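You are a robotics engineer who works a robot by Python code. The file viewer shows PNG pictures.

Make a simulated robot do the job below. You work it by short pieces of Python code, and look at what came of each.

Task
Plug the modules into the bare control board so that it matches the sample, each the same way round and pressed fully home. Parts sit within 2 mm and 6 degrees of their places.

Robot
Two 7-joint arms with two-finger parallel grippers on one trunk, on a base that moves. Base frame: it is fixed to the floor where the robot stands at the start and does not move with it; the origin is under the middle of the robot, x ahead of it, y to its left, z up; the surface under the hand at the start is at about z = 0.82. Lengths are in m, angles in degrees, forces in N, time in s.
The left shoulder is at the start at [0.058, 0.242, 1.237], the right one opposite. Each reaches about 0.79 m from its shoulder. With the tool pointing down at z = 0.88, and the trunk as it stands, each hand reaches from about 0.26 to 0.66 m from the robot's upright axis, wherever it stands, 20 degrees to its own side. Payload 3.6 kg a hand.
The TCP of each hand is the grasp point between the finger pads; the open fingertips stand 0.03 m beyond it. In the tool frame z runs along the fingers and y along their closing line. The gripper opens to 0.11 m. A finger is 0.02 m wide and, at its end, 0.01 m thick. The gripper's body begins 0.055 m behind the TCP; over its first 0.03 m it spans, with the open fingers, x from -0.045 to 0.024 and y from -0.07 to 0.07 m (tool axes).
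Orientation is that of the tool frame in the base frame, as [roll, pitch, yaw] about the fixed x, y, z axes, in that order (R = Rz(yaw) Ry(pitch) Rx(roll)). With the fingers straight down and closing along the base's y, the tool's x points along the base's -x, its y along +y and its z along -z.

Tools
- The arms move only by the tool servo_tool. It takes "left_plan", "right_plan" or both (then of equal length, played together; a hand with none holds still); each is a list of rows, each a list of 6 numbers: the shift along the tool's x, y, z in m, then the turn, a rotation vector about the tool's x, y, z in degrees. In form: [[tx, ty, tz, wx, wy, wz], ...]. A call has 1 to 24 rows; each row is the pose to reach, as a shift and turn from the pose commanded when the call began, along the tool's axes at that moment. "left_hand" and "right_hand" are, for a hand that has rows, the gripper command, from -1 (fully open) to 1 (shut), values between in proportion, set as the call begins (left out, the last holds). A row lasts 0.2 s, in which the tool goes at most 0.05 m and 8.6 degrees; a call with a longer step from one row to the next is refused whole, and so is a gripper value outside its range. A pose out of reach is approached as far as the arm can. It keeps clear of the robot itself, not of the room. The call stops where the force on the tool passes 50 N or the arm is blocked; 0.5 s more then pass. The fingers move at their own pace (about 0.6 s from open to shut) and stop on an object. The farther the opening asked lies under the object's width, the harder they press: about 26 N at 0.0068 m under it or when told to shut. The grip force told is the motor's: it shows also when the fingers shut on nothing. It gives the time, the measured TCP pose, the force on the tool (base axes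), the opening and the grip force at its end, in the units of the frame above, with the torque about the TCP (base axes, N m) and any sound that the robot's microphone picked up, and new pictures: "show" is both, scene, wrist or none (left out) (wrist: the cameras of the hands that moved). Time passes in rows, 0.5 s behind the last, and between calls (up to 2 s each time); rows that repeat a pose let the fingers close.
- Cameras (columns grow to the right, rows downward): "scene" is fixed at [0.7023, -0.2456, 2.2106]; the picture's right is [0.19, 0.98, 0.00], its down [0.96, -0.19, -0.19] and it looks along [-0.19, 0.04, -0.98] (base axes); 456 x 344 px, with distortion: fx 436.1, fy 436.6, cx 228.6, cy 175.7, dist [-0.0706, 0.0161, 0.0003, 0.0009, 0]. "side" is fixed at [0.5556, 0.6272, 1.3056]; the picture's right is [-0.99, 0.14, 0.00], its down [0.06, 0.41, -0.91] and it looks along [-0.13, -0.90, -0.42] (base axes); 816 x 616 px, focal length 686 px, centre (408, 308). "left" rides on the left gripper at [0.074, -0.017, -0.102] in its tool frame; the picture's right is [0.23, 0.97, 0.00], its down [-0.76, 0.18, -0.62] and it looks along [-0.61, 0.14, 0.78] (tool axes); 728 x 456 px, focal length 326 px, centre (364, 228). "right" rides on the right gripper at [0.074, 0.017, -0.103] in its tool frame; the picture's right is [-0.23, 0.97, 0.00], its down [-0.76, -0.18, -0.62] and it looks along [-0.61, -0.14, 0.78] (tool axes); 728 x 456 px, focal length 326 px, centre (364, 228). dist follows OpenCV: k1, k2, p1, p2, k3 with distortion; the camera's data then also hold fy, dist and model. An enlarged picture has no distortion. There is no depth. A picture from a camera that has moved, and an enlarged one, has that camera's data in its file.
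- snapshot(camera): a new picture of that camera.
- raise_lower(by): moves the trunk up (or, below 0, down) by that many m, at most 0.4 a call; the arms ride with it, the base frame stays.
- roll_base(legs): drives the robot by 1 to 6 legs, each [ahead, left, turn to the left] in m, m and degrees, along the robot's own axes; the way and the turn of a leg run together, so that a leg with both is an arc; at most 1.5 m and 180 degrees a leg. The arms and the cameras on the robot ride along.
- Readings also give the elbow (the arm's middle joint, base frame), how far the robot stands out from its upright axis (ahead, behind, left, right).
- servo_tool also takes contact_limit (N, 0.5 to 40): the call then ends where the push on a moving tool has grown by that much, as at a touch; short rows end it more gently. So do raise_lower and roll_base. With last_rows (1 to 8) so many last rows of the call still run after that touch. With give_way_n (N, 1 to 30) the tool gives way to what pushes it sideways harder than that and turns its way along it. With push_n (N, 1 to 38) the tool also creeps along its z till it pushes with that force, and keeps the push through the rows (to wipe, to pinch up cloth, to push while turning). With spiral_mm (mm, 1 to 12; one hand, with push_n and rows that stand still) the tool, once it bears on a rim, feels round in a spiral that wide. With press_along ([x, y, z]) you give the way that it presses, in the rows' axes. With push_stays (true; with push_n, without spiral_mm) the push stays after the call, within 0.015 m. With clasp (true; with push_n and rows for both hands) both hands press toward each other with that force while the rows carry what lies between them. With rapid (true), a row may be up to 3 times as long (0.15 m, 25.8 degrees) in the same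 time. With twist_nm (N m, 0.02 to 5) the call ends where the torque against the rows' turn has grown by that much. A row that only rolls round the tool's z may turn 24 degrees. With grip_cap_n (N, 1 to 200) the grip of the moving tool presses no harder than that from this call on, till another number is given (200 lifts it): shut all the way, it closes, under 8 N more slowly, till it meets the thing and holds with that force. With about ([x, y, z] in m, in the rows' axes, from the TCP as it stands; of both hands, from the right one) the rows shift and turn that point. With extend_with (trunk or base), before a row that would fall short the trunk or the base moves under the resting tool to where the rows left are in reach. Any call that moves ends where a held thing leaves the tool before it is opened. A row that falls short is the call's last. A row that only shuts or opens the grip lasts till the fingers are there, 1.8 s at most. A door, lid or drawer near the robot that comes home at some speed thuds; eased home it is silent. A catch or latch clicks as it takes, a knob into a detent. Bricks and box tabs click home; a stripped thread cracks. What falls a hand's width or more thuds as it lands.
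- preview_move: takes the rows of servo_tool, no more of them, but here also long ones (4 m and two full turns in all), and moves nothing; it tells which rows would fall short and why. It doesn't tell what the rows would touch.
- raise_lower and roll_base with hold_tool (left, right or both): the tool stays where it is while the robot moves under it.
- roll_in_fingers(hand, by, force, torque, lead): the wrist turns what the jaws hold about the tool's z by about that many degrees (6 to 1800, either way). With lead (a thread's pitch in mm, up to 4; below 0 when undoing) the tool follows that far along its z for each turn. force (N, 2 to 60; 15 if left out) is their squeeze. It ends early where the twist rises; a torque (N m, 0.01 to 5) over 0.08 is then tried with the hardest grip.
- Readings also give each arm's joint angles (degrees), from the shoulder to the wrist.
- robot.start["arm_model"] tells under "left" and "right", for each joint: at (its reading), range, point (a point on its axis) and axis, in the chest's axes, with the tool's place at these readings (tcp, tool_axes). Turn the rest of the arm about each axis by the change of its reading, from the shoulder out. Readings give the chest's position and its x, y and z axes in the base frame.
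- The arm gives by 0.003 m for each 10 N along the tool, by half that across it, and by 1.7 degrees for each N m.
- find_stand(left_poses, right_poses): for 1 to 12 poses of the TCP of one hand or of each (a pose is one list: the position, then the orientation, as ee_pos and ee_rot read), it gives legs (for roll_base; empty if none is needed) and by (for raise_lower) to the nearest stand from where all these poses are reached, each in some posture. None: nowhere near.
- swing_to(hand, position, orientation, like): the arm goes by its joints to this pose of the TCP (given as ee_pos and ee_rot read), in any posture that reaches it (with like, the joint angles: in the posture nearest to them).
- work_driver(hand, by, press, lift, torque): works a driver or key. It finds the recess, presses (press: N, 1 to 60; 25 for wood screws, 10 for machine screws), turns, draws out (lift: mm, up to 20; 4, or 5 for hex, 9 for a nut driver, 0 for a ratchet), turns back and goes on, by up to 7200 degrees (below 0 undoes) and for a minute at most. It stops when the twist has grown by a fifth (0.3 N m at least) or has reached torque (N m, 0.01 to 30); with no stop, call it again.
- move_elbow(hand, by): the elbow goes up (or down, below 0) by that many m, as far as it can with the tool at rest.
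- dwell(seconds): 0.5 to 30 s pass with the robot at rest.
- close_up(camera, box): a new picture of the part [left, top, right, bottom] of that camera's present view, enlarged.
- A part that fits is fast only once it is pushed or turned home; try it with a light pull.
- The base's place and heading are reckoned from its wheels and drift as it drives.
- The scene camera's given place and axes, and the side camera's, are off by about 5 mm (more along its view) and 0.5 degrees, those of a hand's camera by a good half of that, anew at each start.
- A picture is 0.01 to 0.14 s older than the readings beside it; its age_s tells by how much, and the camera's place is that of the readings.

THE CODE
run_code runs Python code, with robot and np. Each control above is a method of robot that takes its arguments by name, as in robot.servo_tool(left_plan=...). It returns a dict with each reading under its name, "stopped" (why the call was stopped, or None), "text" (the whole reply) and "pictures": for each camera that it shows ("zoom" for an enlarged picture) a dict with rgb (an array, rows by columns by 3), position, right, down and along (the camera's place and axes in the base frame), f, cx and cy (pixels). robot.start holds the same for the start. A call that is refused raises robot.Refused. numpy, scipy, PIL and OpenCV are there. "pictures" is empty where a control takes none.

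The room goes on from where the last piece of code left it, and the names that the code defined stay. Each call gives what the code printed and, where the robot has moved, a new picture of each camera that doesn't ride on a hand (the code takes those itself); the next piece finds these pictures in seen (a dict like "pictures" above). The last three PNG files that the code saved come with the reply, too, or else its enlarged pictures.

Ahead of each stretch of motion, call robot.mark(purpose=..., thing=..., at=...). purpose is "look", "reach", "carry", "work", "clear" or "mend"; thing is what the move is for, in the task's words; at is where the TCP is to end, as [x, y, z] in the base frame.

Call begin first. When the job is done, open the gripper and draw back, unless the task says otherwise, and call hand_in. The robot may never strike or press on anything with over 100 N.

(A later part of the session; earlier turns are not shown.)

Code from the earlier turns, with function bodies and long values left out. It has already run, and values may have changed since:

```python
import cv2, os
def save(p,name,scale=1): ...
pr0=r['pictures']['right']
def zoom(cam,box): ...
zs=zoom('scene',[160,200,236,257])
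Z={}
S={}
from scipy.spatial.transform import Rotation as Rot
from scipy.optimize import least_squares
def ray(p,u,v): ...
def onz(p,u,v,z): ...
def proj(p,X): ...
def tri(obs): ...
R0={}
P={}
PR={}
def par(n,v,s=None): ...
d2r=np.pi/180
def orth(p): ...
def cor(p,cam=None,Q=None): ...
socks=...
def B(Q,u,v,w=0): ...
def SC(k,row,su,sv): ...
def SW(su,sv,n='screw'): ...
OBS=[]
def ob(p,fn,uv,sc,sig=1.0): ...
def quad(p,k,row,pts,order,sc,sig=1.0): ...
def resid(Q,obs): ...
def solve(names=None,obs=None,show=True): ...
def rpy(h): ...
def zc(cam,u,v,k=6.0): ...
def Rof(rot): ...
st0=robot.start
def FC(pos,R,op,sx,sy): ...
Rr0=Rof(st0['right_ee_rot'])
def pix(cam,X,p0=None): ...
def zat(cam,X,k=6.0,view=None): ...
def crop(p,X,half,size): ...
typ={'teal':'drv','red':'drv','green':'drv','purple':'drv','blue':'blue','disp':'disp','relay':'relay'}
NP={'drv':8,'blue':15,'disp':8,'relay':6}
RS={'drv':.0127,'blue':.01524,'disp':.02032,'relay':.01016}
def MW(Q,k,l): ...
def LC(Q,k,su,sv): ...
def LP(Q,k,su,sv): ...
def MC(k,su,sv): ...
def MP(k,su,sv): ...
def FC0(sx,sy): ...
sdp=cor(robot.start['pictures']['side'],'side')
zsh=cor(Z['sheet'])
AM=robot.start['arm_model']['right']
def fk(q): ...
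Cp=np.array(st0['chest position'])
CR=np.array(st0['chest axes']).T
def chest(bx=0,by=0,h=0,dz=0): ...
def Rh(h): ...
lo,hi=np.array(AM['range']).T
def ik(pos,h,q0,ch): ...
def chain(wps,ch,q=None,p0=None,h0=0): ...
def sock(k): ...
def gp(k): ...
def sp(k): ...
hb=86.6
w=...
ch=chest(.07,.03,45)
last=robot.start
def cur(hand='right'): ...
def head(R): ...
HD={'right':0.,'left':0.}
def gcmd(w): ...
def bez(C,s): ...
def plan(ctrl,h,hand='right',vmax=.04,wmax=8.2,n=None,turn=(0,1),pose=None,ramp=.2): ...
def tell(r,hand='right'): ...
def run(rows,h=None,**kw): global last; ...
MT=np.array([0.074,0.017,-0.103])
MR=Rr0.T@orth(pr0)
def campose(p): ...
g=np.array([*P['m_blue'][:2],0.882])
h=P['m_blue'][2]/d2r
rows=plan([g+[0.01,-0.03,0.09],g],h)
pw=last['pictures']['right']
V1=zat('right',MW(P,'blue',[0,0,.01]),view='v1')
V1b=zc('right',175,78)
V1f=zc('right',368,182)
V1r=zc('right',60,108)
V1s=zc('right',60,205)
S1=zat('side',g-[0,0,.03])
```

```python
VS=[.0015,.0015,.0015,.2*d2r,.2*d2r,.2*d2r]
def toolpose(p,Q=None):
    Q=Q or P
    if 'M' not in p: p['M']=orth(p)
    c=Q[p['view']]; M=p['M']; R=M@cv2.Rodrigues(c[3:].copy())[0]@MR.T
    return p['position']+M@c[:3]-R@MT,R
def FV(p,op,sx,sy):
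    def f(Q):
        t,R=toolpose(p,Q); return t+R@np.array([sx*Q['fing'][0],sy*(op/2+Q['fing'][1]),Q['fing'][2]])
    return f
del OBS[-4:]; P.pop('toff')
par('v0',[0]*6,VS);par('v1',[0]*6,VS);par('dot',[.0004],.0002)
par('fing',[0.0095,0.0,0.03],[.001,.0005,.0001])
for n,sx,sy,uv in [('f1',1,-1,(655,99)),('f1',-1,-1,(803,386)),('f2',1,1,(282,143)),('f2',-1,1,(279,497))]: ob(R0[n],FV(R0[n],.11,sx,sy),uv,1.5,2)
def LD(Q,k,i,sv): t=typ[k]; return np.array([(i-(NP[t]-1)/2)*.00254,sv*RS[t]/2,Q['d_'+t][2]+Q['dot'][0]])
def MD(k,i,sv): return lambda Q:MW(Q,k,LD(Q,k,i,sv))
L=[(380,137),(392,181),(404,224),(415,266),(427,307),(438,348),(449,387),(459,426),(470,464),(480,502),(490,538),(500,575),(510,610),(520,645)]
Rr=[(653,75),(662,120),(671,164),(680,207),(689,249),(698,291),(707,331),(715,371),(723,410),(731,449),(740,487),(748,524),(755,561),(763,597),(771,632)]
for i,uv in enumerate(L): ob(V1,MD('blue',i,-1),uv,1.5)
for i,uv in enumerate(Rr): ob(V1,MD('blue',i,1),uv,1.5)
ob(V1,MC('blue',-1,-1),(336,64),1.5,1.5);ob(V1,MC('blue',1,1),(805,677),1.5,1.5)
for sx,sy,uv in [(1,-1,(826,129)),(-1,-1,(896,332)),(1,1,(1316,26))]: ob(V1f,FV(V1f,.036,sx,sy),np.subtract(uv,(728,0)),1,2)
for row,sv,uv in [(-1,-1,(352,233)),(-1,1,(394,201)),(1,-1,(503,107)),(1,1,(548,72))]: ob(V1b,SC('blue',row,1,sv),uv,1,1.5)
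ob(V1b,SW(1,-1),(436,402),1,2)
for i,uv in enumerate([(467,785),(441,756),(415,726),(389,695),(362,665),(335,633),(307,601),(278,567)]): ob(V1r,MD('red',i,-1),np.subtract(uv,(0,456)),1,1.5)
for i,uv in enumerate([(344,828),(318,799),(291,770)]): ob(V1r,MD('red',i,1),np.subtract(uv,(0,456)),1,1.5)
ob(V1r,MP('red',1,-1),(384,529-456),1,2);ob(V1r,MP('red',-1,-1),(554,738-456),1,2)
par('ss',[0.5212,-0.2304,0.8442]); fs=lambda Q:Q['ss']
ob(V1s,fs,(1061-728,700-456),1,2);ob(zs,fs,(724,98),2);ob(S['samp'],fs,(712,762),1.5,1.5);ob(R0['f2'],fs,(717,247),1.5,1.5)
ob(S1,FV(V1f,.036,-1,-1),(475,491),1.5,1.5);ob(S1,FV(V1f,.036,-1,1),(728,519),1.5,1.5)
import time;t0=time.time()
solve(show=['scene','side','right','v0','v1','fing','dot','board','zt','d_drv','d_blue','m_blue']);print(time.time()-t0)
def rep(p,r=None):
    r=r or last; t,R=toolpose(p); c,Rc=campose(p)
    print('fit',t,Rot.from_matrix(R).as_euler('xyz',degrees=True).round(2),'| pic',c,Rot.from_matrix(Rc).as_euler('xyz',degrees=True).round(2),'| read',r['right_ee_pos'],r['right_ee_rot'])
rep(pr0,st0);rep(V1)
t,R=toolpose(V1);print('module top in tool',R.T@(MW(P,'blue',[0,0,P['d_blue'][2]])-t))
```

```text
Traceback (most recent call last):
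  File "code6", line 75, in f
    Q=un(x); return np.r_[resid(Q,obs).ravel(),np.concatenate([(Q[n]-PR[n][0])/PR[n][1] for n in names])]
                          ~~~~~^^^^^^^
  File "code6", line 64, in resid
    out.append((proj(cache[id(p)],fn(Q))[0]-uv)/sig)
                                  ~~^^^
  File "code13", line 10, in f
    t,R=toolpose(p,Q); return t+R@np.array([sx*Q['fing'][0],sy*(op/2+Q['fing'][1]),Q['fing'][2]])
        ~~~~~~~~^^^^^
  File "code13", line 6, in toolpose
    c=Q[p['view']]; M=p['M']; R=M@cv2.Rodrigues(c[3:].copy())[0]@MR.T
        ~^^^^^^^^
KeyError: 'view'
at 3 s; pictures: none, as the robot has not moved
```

```python
R0['f1']['view']='v0';R0['f2']['view']='v0'
t0=time.time()
solve(show=['scene','side','right','v0','v1','fing','dot','board','zt','d_drv','d_blue','m_blue']);print(time.time()-t0)
def rep(p,r=None):
    r=r or last; t,R=toolpose(p); c,Rc=campose(p)
    print('fit',t,Rot.from_matrix(R).as_euler('xyz',degrees=True).round(2),'| pic',c,Rot.from_matrix(Rc).as_euler('xyz',degrees=True).round(2),'| read',r['right_ee_pos'],r['right_ee_rot'])
rep(pr0,st0);rep(V1)
t,R=toolpose(V1);print('module top in tool',R.T@(MW(P,'blue',[0,0,P['d_blue'][2]])-t))
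print(resid(P,OBS[-28:]).round(1).T)
```

```text
rms 0.41 max 2.0 217
scene [ 2.33 -2.8   1.21  8.8   2.78 -0.42] +- [3.34 3.45 1.64 2.48 2.4  2.25]
side [-0.61  1.69 -4.52 -3.01 -3.43  1.08] +- [2.24 1.17 1.47 0.47 2.07 1.03]
right [-1.31  1.02 -2.27 -2.79 -1.62 -4.22] +- [0.38 0.44 0.27 2.77 2.26 1.28]
v0 [ 1.16  0.32  0.17 -0.87  0.06 -0.19] +- [1.18 1.15 1.13 2.79 2.55 2.19]
v1 [-0.58 -1.25 -1.05  0.54 -0.11  2.34] +- [1.12 1.19 1.08 2.68 2.29 2.17]
fing [ 9.63  0.91 30.  ] +- [0.07 0.09 0.1 ]
dot [0.95] +- [0.13]
board [ 376.72 -294.7   840.23 1512.43] +- [1.15 1.18 1.12 2.29]
zt [818.5] +- [1.12]
d_drv [20.98 15.8   9.87] +- [0.13 0.14 0.11]
d_blue [44.   18.22  9.95] +- [0.17 0.14 0.17]
m_blue [ 371.77 -154.61 1200.46] +- [1.14 1.18 2.62]
8.193970918655396
fit [ 0.4166 -0.3894  1.0615] [-179.88    0.05 -179.89] | pic [ 0.4159 -0.3905  1.0613] [-179.9    0.  -179.9] | read [0.4169, -0.389, 1.0626] [-179.9, 0.0, -179.9]
fit [ 0.3718 -0.1555  0.8805] [ 179.84   -0.15 -111.19] | pic [ 0.3723 -0.1538  0.8805] [ 179.92   -0.14 -111.08] | read [0.3707, -0.1557, 0.8828] [180.0, -0.3, -111.4]
module top in tool [-0.0009  0.0002  0.0521]
[[ 0.1  0.6  0.7 -0.8 -0.5  0.4 -0.6  0.6 -0.1 -0.3  0.1  0.3  0.1  0.3  0.1  0.2  0.6 -0.1 -0.1  0.2 -1.4 -0.6  0.  -0.1  0.2 -0.4 -0.1 -0.1]
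 [-0.2 -0.1  0.2 -0.4  0.4 -2.   1.8 -0.5  0.   0.2 -0.   0.   0.3 -0.4 -0.2 -0.5  0.2 -0.2  0.1  0.  -0.1  0.2  0.4 -0.   0.1 -0.1  0.4  0.3]]
at 3 s; pictures: none, as the robot has not moved
```

```python
def grasp_target(k,depth=.003): return MW(P,k,[0,0,P['d_'+typ[k]][2]+.03-depth])
g=grasp_target('blue'); h=P['m_blue'][2]/d2r
rows=plan([g],h,pose=toolpose(V1),n=4); print(np.array(rows)[-1])
run(rows,h,right_hand=gcmd(.028))
S2=zat('side',g-[0,0,.03])
run([[0.]*6],right_hand=1.0)
V2=zc('right',366,190,5.0); S3=zat('side',g-[0,0,.03])
save(V2,'a.png',1.5); save(np.hstack([crop(s,g-[0,0,.03],150,600)['rgb'] for s in (S2,S3)]),'b.png')
```

```text
[-0.0009  0.0003  0.0251  0.1586 -0.152   0.0285]
4.2 None ee_pos=[0.3718, -0.1551, 0.8554] ee_rot=[-179.8, 0.2, -111.3] contact_force=[0.3, 0.2, 0.6] torque=[0.01, 0.04, 0.01] gripper_width=0.0285 finger_force=0.1 joint angles=[46.2, 37.9, -67.8, 114.1, 88.9, -115.0, 36.4] [0.0376, 0.0007, 1.2397]
  > right joints allow a turn about the tool's z of: [130.0, -200.0]
4.7 None ee_pos=[0.3724, -0.1551, 0.8573] ee_rot=[-179.8, 0.2, -111.3] contact_force=[0.7, -0.5, 0.0] torque=[0.02, 0.0, 0.03] gripper_width=0.0175 finger_force=25.6 joint angles=[46.3, 37.9, -67.8, 114.0, 89.0, -115.1, 36.3] [0.0376, 0.0007, 1.2397]
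  > right joints allow a turn about the tool's z of: [130.0, -200.0]
at 5 s; pictures: scene, side, a.png, b.png
```

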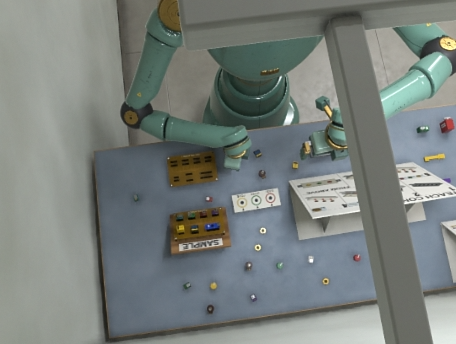

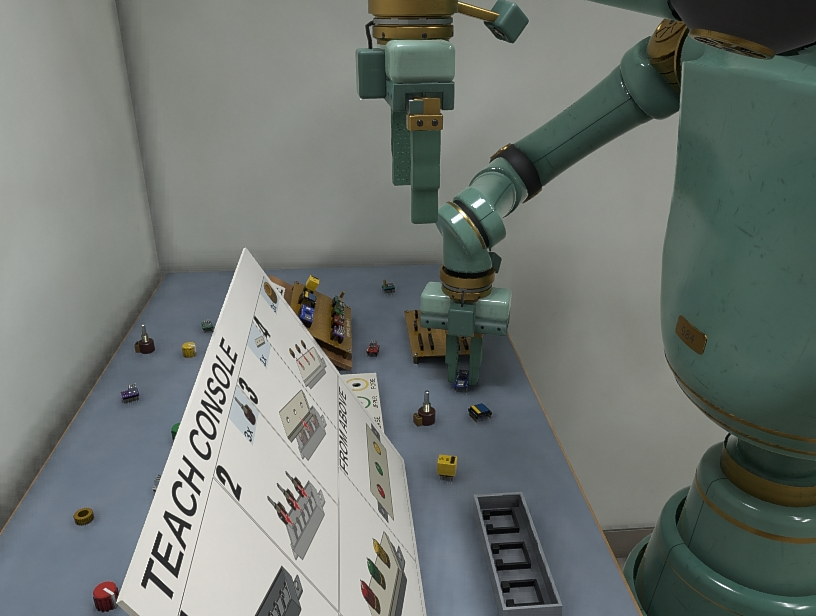

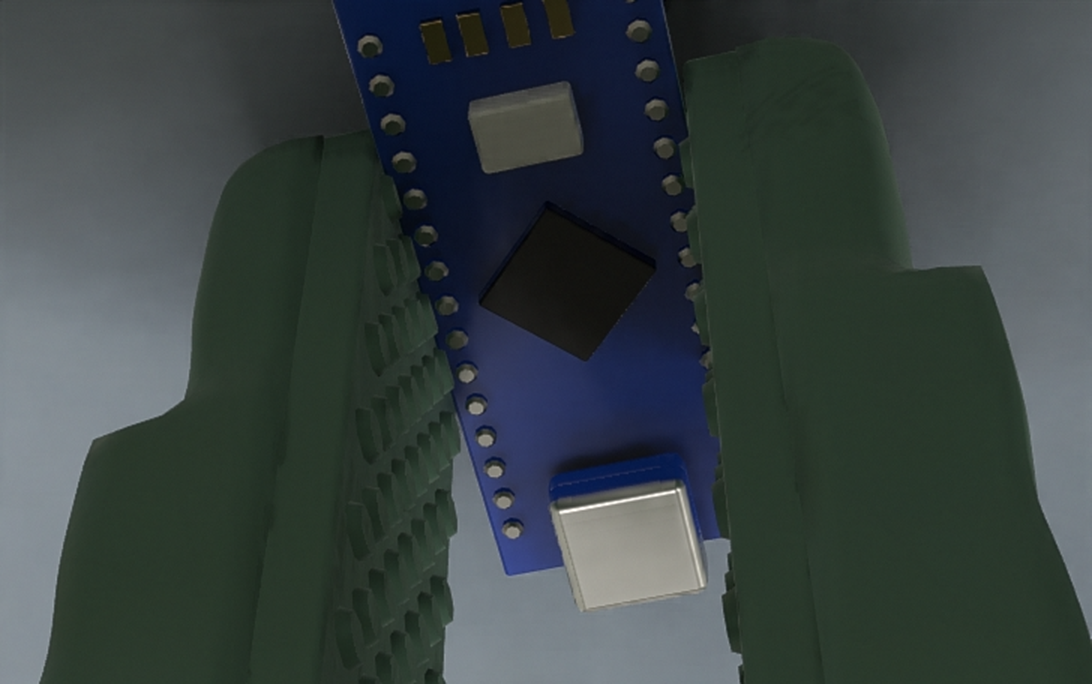

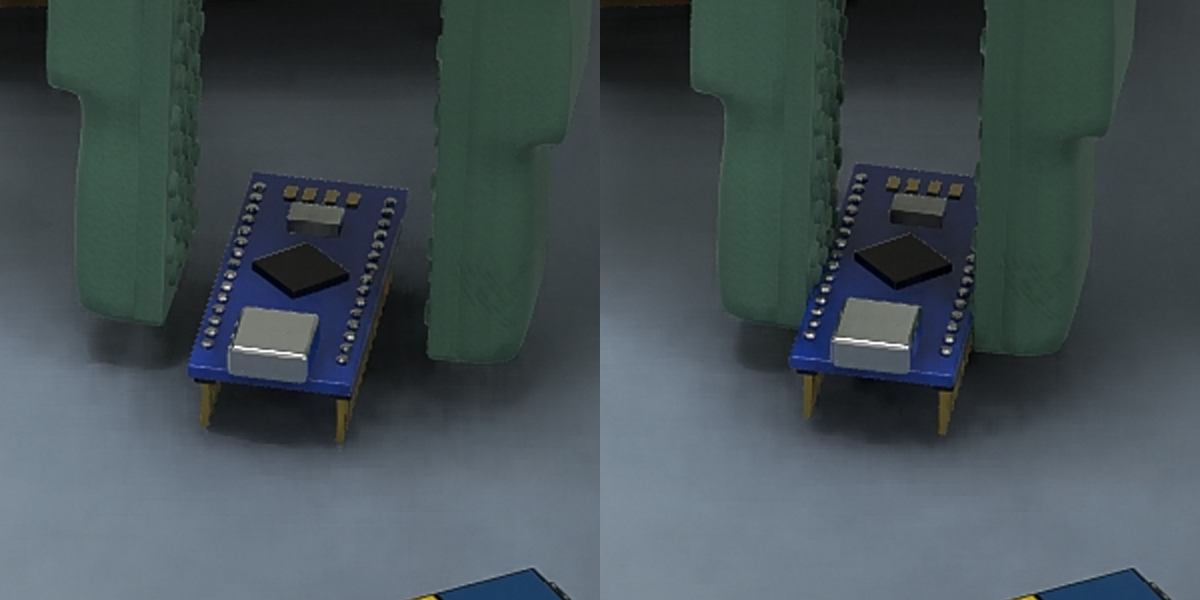

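```python
FLIP=np.diag([-1.,1,-1])
def HT(Q,n,k,l):  # module point in the tool frame; pose = board-top centre + small turn
    c=Q[n]; return c[:3]+cv2.Rodrigues(c[3:].copy())[0]@FLIP@(np.array(l)-[0,0,Q['d_'+typ[k]][2]])
def HW(p,n,k,lf):
    def f(Q):
        t,R=toolpose(p,Q); return t+R@HT(Q,n,k,lf(Q))
    return f
HS=[.003,.001,.002,2*d2r,3*d2r,1*d2r]
V2['view']='v2';par('v2',[0]*6,VS);par('h_blue',[0,0,.027,0,0,0],HS)
def mk(p,fn,uv,sc=1.5,sig=1.0): return (p,fn,np.array(uv,float)/sc,sig)
def hdots(p,n,k,sv,pts,i0=0,sc=1.5,sig=.7,pv=None): return [mk(p,HW(pv or p,n,k,lambda Q,i=i:LD(Q,k,i,sv)),uv,sc,sig) for i,uv in enumerate(pts,i0) if uv is not None]
o=hdots(V2,'h_blue','blue',-1,[(370,48),(382,87),(392,126),(404,164),(415,201),(426,237),(437,272),(447,307),(457,341),(467,374),(476,407),(486,438),(495,470),(504,501),(513,531)])+hdots(V2,'h_blue','blue',1,[(639,32),(647,72),(656,111),(664,149),(672,187)],1)
solve(['h_blue'],o)
print(campose(V2)[0],g)
```

```text
rms 0.32 max 1.0 2
h_blue [-0.88 -0.06 26.12 -0.7   5.36  0.36] +- [0.16 0.05 0.28 5.73 4.31 1.37]
[ 0.3713 -0.1545  0.8565] [ 0.3718 -0.1546  0.8555]
at 5 s; pictures: none, as the robot has not moved
```

```python
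def place_target(k,gap):
    n='h_'+k; c=P[n]; h=P['board'][3]/d2r+c[5]/d2r
    tip=HT(P,n,k,[0,0,0]); return sock(k)+[0,0,gap]-Rh(h)@tip,h
g,h=place_target('blue',.005); p0,R_=campose(V2)
rows=plan([p0+[0,0,.055],g+[0,0,.04],g],h,pose=(p0,R_),vmax=.025); print(plan.pts)
robot.mark(purpose='carry',thing='blue module',at=[float(v) for v in g-[0,0,.011]])
run(rows,h)
V3=zc('right',366,150);V3b=zc('right',366,200);S3=zat('side',sock('blue'))
save(V3,'a.png',1.5);save(V3b,'b.png',1.5);C3=crop(S3,sock('blue'),200,800);save(C3,'c.png');print(g,campose(V3)[0])
```

```text
[[ 0.3715 -0.155   0.8635 69.6312]
 [ 0.3742 -0.1628  0.8814 72.    ]
 [ 0.3798 -0.1791  0.8955 74.6012]
 [ 0.3866 -0.199   0.9033 77.0713]
 [ 0.3939 -0.22    0.9057 79.582 ]
 [ 0.4011 -0.2407  0.9015 82.428 ]
 [ 0.4056 -0.2541  0.8882 85.5688]
 [ 0.406  -0.2552  0.8813 86.6764]]
6.8 None ee_pos=[0.4071, -0.2557, 0.8821] ee_rot=[179.8, -0.1, -93.1] contact_force=[0.7, 0.4, 0.3] torque=[0.0, 0.03, 0.0] gripper_width=0.0175 finger_force=26.3 joint angles=[45.7, 50.3, -58.1, 111.5, 95.4, -112.0, 1.6] [0.0377, 0.0007, 1.2394]
  > right joints allow a turn about the tool's z of: [170.0, -170.0]
[ 0.406  -0.2552  0.8813] [ 0.4062 -0.2544  0.8804]
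at 7 s; pictures: scene, side, a.png, b.png, c.png
```

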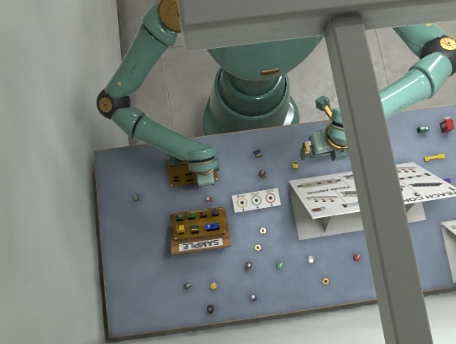

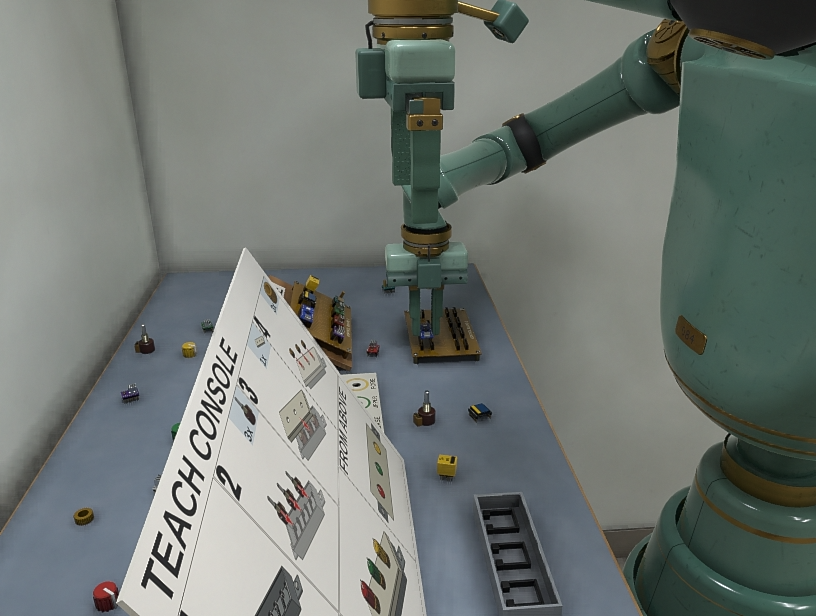

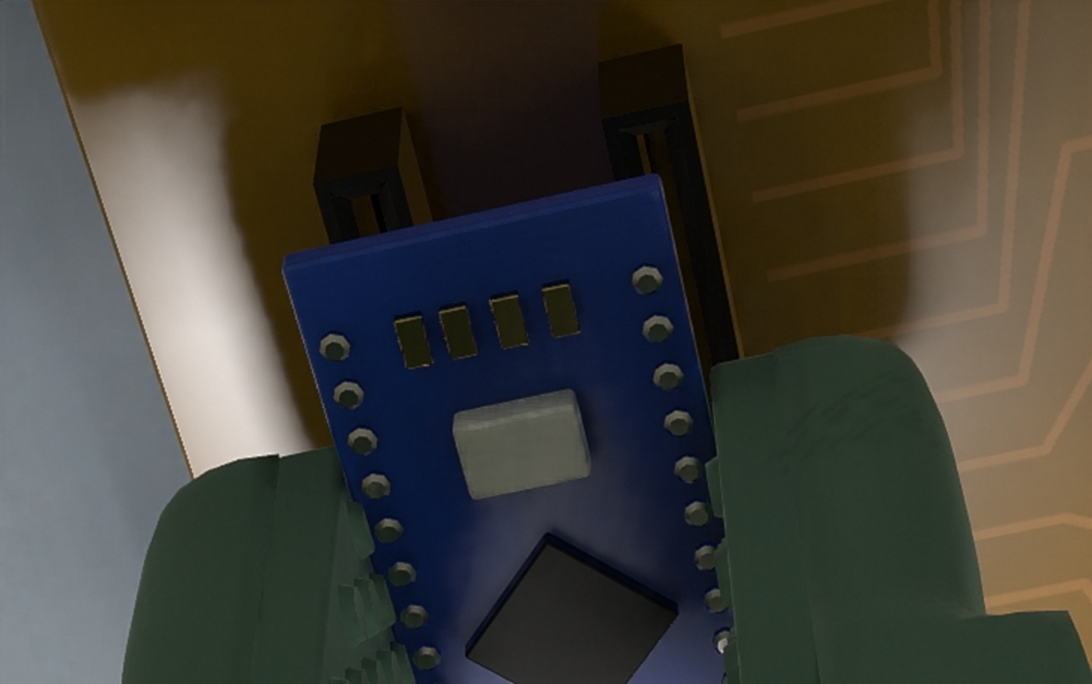

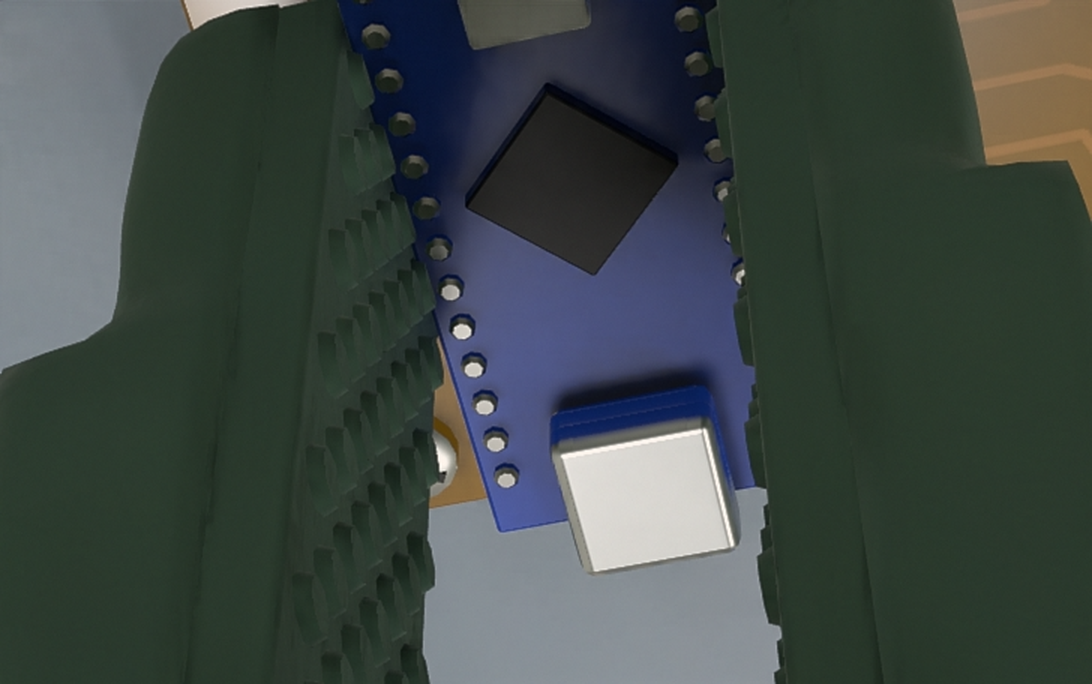

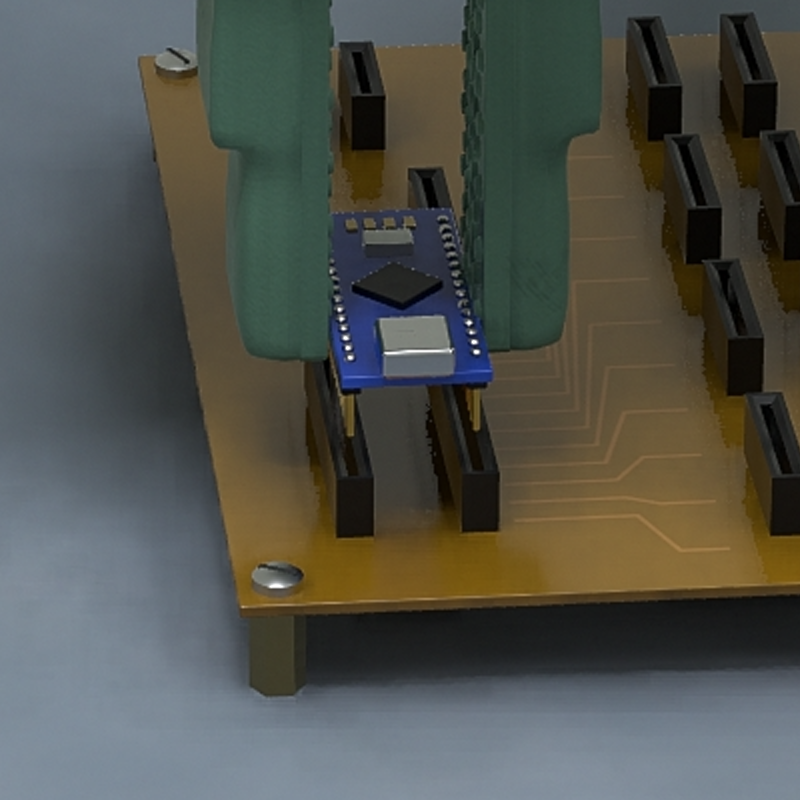

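```python
from scipy.ndimage import map_coordinates,gaussian_filter1d,gaussian_filter
from scipy.spatial import ConvexHull
import itertools
PLACED=[]
HTOP={'teal':.018,'green':.014,'red':.014,'purple':.014,'relay':.0185,'disp':.008,'blue':.009}
def box(lo_,hi_): return np.array(list(itertools.product(*zip(lo_,hi_))))
def sbox(k,row):
    u,v,rs,L=P['s_'+k];W=P['W'][0]; return box([u-L/2,v+row*rs/2-W/2,P['pcb'][2]],[u+L/2,v+row*rs/2+W/2,0])
def BW(X,Q=None):
    x,y,z,a=(Q or P)['board']; return X@Rot.from_euler('z',a).as_matrix().T+[x,y,z]
def occl(p,op,held):
    m=np.zeros(p['rgb'].shape[:2],np.uint8); t,R=toolpose(p); q=cor(p); bs=[]
    for s in(-1,1):
        bs+=[box([-.0115,s*(op/2-.001),0],[.0115,s*(op/2+.013),.031])@R.T+t,box([-.012,s*(op/2-.001),-.055],[.012,s*(op/2+.018),.004])@R.T+t]
    bs.append(box([-.045,-.07,-.06],[.024,.07,-.053])@R.T+t)
    if held:
        d=P['d_'+typ[held]]; bs.append(np.array([HT(P,'h_'+held,held,l) for l in box([-d[0]/2-.001,-d[1]/2-.001,0],[d[0]/2+.002,d[1]/2+.001,.006+HTOP[held]])])@R.T+t)
    for k in PLACED:
        d=P['d_'+typ[k]];u,v=P['s_'+k][:2]; bs.append(BW(box([u-d[0]/2-.001,v-d[1]/2-.001,0],[u+d[0]/2+.001,v+d[1]/2+.001,HTOP[k]])))
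    for b in bs: cv2.fillConvexPoly(m,cv2.convexHull(np.clip(proj(q,b),-20000,20000).astype(np.int32)),1)
    return m
def edges(p,op,held,Rg):
    q=cor(p);im=p['rgb'].astype(float);H,W=im.shape[:2];m=occl(p,op,held)
    if 'I1' not in p: p['I1']=gaussian_filter(im[...,0],.7);p['I2']=gaussian_filter(im[...,2]-im[...,0],.7)
    segs=[];ms=m.copy()
    for k in socks:
        for row in(-1,1):
            b=sbox(k,row)
            if ((BW(b)-q['position'])@q['along']).min()<.03: continue
            uv=proj(q,BW(b));vs=ConvexHull(uv).vertices
            cv2.fillConvexPoly(ms,np.clip(uv[vs],-2e4,2e4).astype(np.int32),1)
            segs+=[(b[i],b[j],uv.mean(0),'I1') for i,j in zip(vs,np.roll(vs,-1))]
    out=[]
    for a,b,c,ch in segs:
        ua,ub=proj(q,BW(np.array([a,b])));L=np.linalg.norm(ub-ua)
        if L<18: continue
        tdir=(ub-ua)/L;n=np.array([-tdir[1],tdir[0]]);n*=np.sign(n@(ua-c));N=int(L//14)
        for s in (np.arange(N)+.5)/N:
            X=a+(b-a)*s;u=proj(q,BW(X[None]))[0];r=np.arange(-Rg,Rg+.1,.5)
            G=u+r[:,None,None]*n+np.arange(-4,5)[None,:,None]*tdir-.5
            if G.min()<1 or G[...,0].max()>W-2 or G[...,1].max()>H-2: continue
            if m[G[...,1].astype(int),G[...,0].astype(int)].any(): continue
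            pr=map_coordinates(p[ch],[G[...,1],G[...,0]],order=1).mean(1)
            gl=gaussian_filter1d(np.log(pr+12),1.5,order=1);gr=gaussian_filter1d(pr,1.5,order=1);i=gl.argmax()
            if i<3 or i>len(r)-4 or gl[i]<.025: continue
            i=i-2+gr[i-2:i+3].argmax();den=gr[i-1]-2*gr[i]+gr[i+1]
            e=r[i]+(.25*(gr[i-1]-gr[i+1])/den if den<0 else 0)
            out.append(np.r_[X,u+e*n,n])
    return np.array(out).reshape(-1,7)
NV=[10]
def newview():
    NV[0]+=1;n='v%d'%NV[0];par(n,[0]*6,VS);return n
def boardviews(view):
    p0=robot.snapshot(camera='right')['pictures']['right'];p0['cam']='right';p0['view']=view;ps=[]
    for k in socks:
        X=sock(k)-[0,0,.004];u,v=proj(cor(p0),X)[0]
        if (X-p0['position'])@p0['along']>.04 and -10<u<738 and -15<v<270:
            p=zc('right',u,v,4.0);p['view']=view;ps.append(p)
    return p0,ps
def locate(ps,op,held,extra=(),name='a.png',ranges=(20,12,6,4)):
    view=ps[0]['view']
    for Rg in ranges:
        E=[edges(p,op,held,Rg) for p in ps];sig=max(.7,Rg/6)
        def f(x):
            Q=dict(P);Q[view]=x
            r=[((proj(cor(p,Q=Q),BW(e[:,:3]))-e[:,3:5])*e[:,5:7]).sum(1)/sig for p,e in zip(ps,E) if len(e)]
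            r=np.concatenate(r);r=np.sign(r)*np.sqrt(np.log1p(r*r))
            return np.r_[r,resid(Q,extra).ravel(),(x-PR[view][0])/PR[view][1]]
        s=least_squares(f,P[view],x_scale=1e-3);P[view]=s.x
    r=np.concatenate([((proj(cor(p),BW(e[:,:3]))-e[:,3:5])*e[:,5:7]).sum(1) for p,e in zip(ps,E) if len(e)])
    print('edges',len(r),'median',np.median(np.abs(r)).round(2),'bias',np.median(r).round(2),'view',(P[view]*1000).round(2))
    if name:
        tl=[]
        for p,e in zip(ps,E):
            im=(255*(p['rgb']/255.)**.6).astype(np.uint8).copy()
            for x in e: cv2.circle(im,(int(x[3]),int(x[4])),1,(0,255,0),-1)
            for k in socks:
                for row in(-1,1):
                    for u in proj(cor(p),BW(sbox(k,row)[1::2])):
                        if np.abs(u).max()<2000: cv2.circle(im,(int(u[0]),int(u[1])),2,(255,0,0),-1)
            tl.append(im)
        while len(tl)%2: tl.append(np.zeros_like(tl[0]))
        save(np.vstack([np.hstack(tl[i:i+2]) for i in range(0,len(tl),2)]),name)
def offset(k,p):
    t,R=toolpose(p);n='h_'+k;Rb=Rot.from_euler('z',P['board'][3]).as_matrix()
    e=Rb.T@(t+R@HT(P,n,k,[0,0,0])-sock(k));Rm=R@cv2.Rodrigues(P[n][3:].copy())[0]@FLIP
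    w=Rot.from_matrix(Rb.T@Rm).as_rotvec(degrees=True)
    print('pin tips from socket mouth (along, across, up) mm',(e*1000).round(2),'turn',w.round(2));return e,w,R.T@Rb
t0=time.time();v=newview();p0,ps=boardviews(v);print(time.time()-t0)
V3['view']=v;V3b['view']=v
o=hdots(V3,'h_blue','blue',-1,[(334,349),(348,396),(362,442),(375,488),(388,532),(401,575),(414,618),(426,659)])+hdots(V3,'h_blue','blue',1,[(647,281),(657,330),(668,378),(678,424),(688,470),(697,515)])+hdots(V3b,'h_blue','blue',-1,[(451,290),(462,329),(474,367),(485,405),(496,442),(507,478)],9)
solve(['h_blue'],o)
locate(ps,.0175,'blue');rep(p0);offset('blue',p0)
for sv in(-1,1): print(proj(cor(C3),HW(p0,'h_blue','blue',lambda Q:LP(Q,'blue',1,sv))(P)),proj(cor(C3),HW(p0,'h_blue','blue',lambda Q:LC(Q,'blue',1,sv))(P)))
print(P['W'],P['pcb'])
```

```text
3.9967191219329834
rms 0.32 max 0.99 13
h_blue [-0.63 -0.   25.75 -2.89 11.43 -0.18] +- [0.13 0.04 0.23 4.63 3.46 1.09]
edges 330 median 0.14 bias 0.1 view [-1.13 -0.51 -0.57 -3.42  1.3   4.65]
fit [ 0.4068 -0.2553  0.8805] [179.72   0.08 -93.11] | pic [ 0.406  -0.2546  0.8801] [179.9   -0.16 -92.95] | read [0.4071, -0.2557, 0.8821] [179.8, -0.1, -93.1]
pin tips from socket mouth (along, across, up) mm [-0.33 -0.51  4.53] turn [0.44 0.57 0.24]
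[[349.1679 437.4946]] [[340.3835 381.3786]]
[[474.7483 431.3085]] [[491.7602 373.999 ]]
[0.0045] [ 0.078   0.05   -0.0082]
at 7 s; pictures: a.png
```

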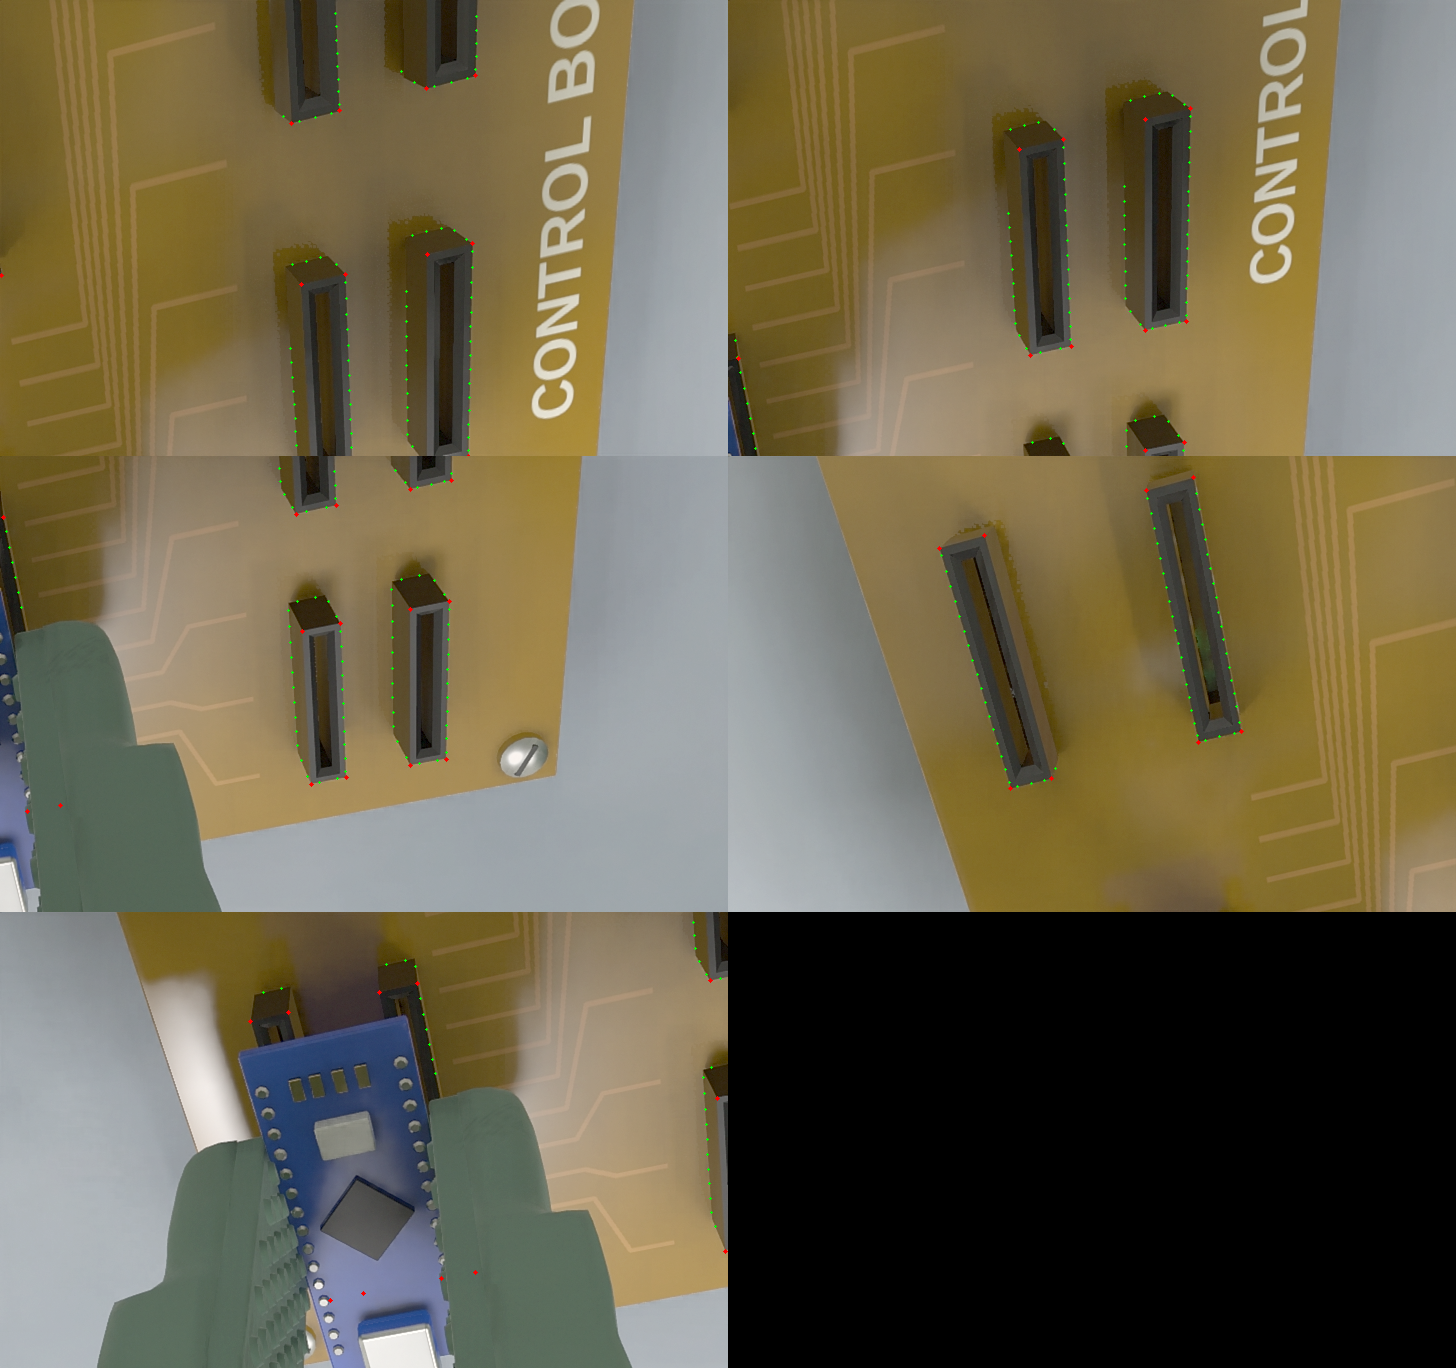

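```python
def insert_rows(k,p,depth=.0062,tilt=.5):
    e,w,A=offset(k,p);wv=-A@(w*[tilt,tilt,1]);rows=[]
    zs_=np.r_[max(e[2]-.0015,(e[2]+.002)/2),np.arange(.0015,-depth,-.0015),-depth]
    for z in zs_: rows.append([float(x) for x in np.r_[A@[-e[0],-e[1],z-e[2]],wv]])
    return rows,[float(x) for x in HT(P,'h_'+k,k,[0,0,0])]
def check(k,op=None,held=True,name=None):
    v=newview();p0,ps=boardviews(v);locate(ps,op or last['right_gripper_width'],k if held else None,name=name);rep(p0)
    if held: offset(k,p0)
    V=zc('right',366,165);V['view']=v;C=crop(zat('side',sock(k)),sock(k),130,780);save(V,'b.png',1.5);save((255*(C['rgb']/255.)**.7).astype(np.uint8),'c.png');return p0,V,C
rows,ab=insert_rows('blue',p0)
robot.mark(purpose='work',thing='blue module',at=[float(v) for v in g-[0,0,.011]])
run(rows,about=ab,contact_limit=5)
p0,V,C=check('blue')
```

```text
pin tips from socket mouth (along, across, up) mm [-0.33 -0.51  4.53] turn [0.44 0.57 0.24]
8.8 stopped in row 7 (right hand): the force on the tool changed by as much as was asked; the commanded pose now lies on the row's line, as far along as the tool got ee_pos=[0.4059, -0.2551, 0.8755] ee_rot=[179.9, 0.2, -93.7] contact_force=[-1.2, 0.4, 0.9] torque=[-0.01, 0.04, 0.01] gripper_width=0.0175 finger_force=25.7 joint angles=[44.7, 50.1, -57.9, 111.0, 93.9, -110.5, 0.8] [0.0374, 0.0008, 1.2394]
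  > right joints allow a turn about the tool's z of: [170.0, -170.0]
  > stopped in row 7 (right hand): the force on the tool changed by as much as was asked; the commanded pose now lies on the row's line, as far along as the tool got
edges 299 median 0.1 bias 0.04 view [-0.42 -1.44  0.24 -3.23 -0.25  1.16]
fit [ 0.4062 -0.2552  0.874 ] [180.     0.46 -93.51] | pic [ 0.4059 -0.2545  0.8749] [179.98   0.28 -93.45] | read [0.4059, -0.2551, 0.8755] [179.9, 0.2, -93.7]
pin tips from socket mouth (along, across, up) mm [-0.04 -0.05 -1.91] turn [ 0.17  0.19 -0.15]
at 9 s; pictures: scene, side, b.png, c.png
```

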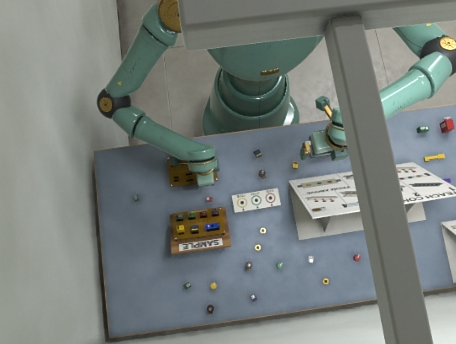

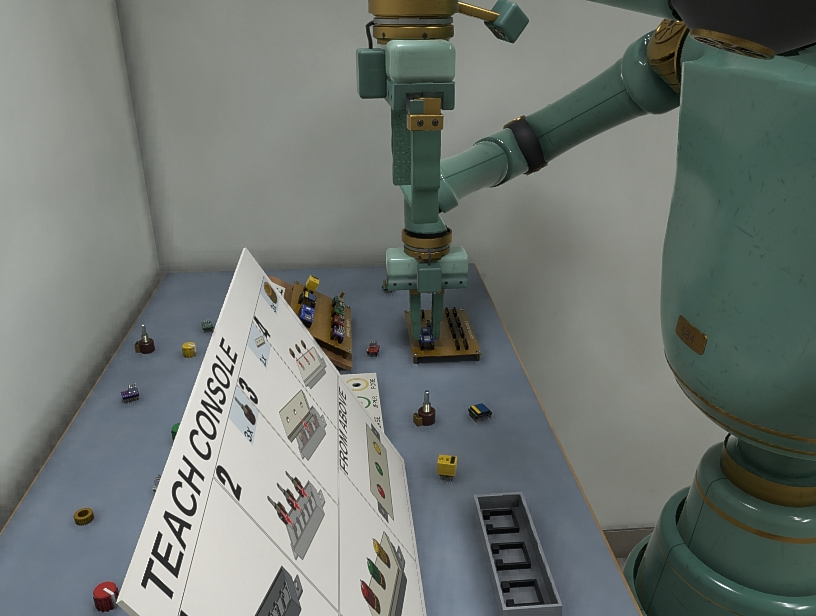

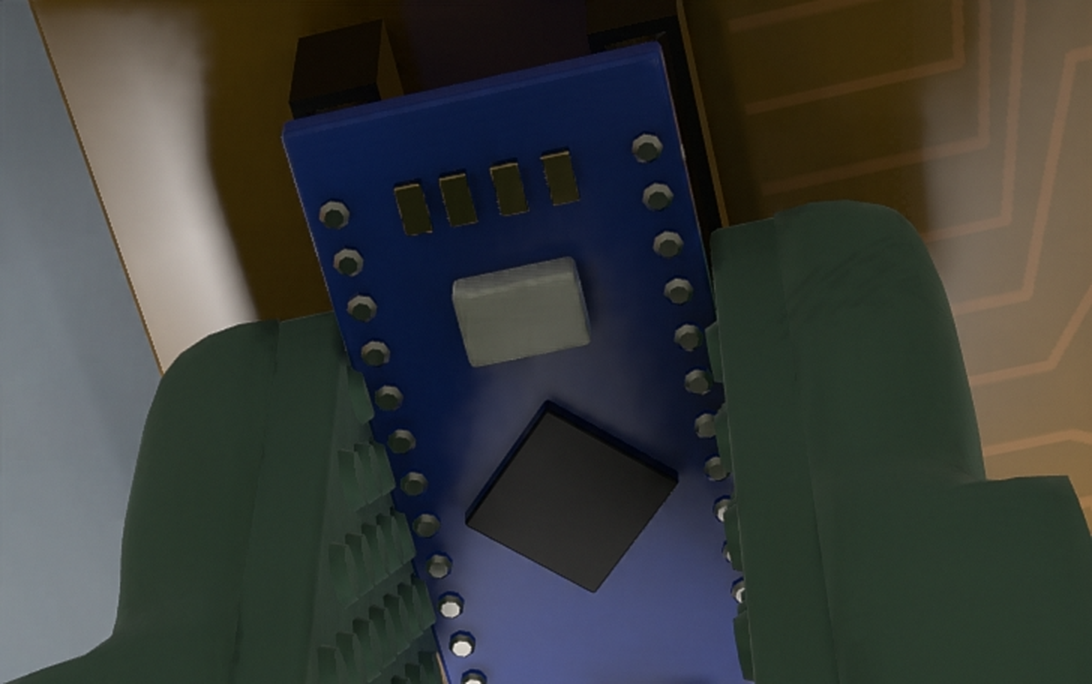

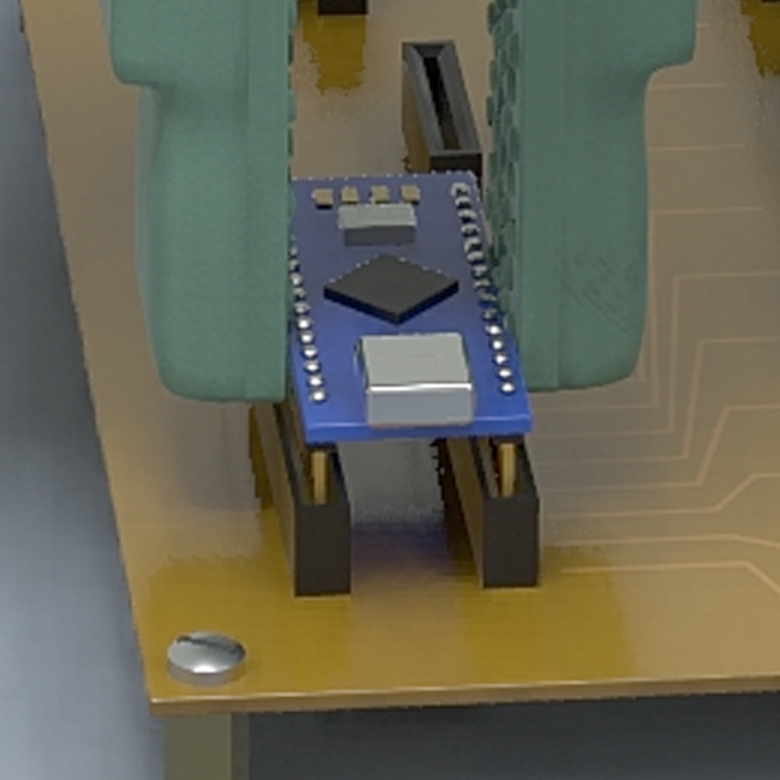

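```python
run([[0.]*6]*6,push_n=20)
p0,V,C=check('blue')
```

```text
10.1 None ee_pos=[0.4066, -0.2541, 0.8718] ee_rot=[180.0, 0.1, -93.7] contact_force=[-3.8, -1.0, 19.6] torque=[-0.13, 0.2, -0.04] gripper_width=0.0175 finger_force=26.1 joint angles=[44.4, 49.7, -58.0, 110.2, 93.2, -110.1, 0.3] [0.0369, 0.0009, 1.2398]
  > right joints allow a turn about the tool's z of: [170.0, -170.0]
  > heard: snap
edges 296 median 0.11 bias 0.03 view [ 0.38 -1.71  0.16 -3.38  1.7   0.46]
fit [ 0.4062 -0.2549  0.8703] [-179.98    0.31  -93.53] | pic [ 0.407  -0.2542  0.8712] [-179.94    0.1   -93.57] | read [0.4066, -0.2541, 0.8718] [180.0, 0.1, -93.7]
pin tips from socket mouth (along, across, up) mm [ 0.15 -0.05 -5.62] turn [ 0.15  0.35 -0.17]
at 10 s; pictures: scene, side, b.png, c.png
```

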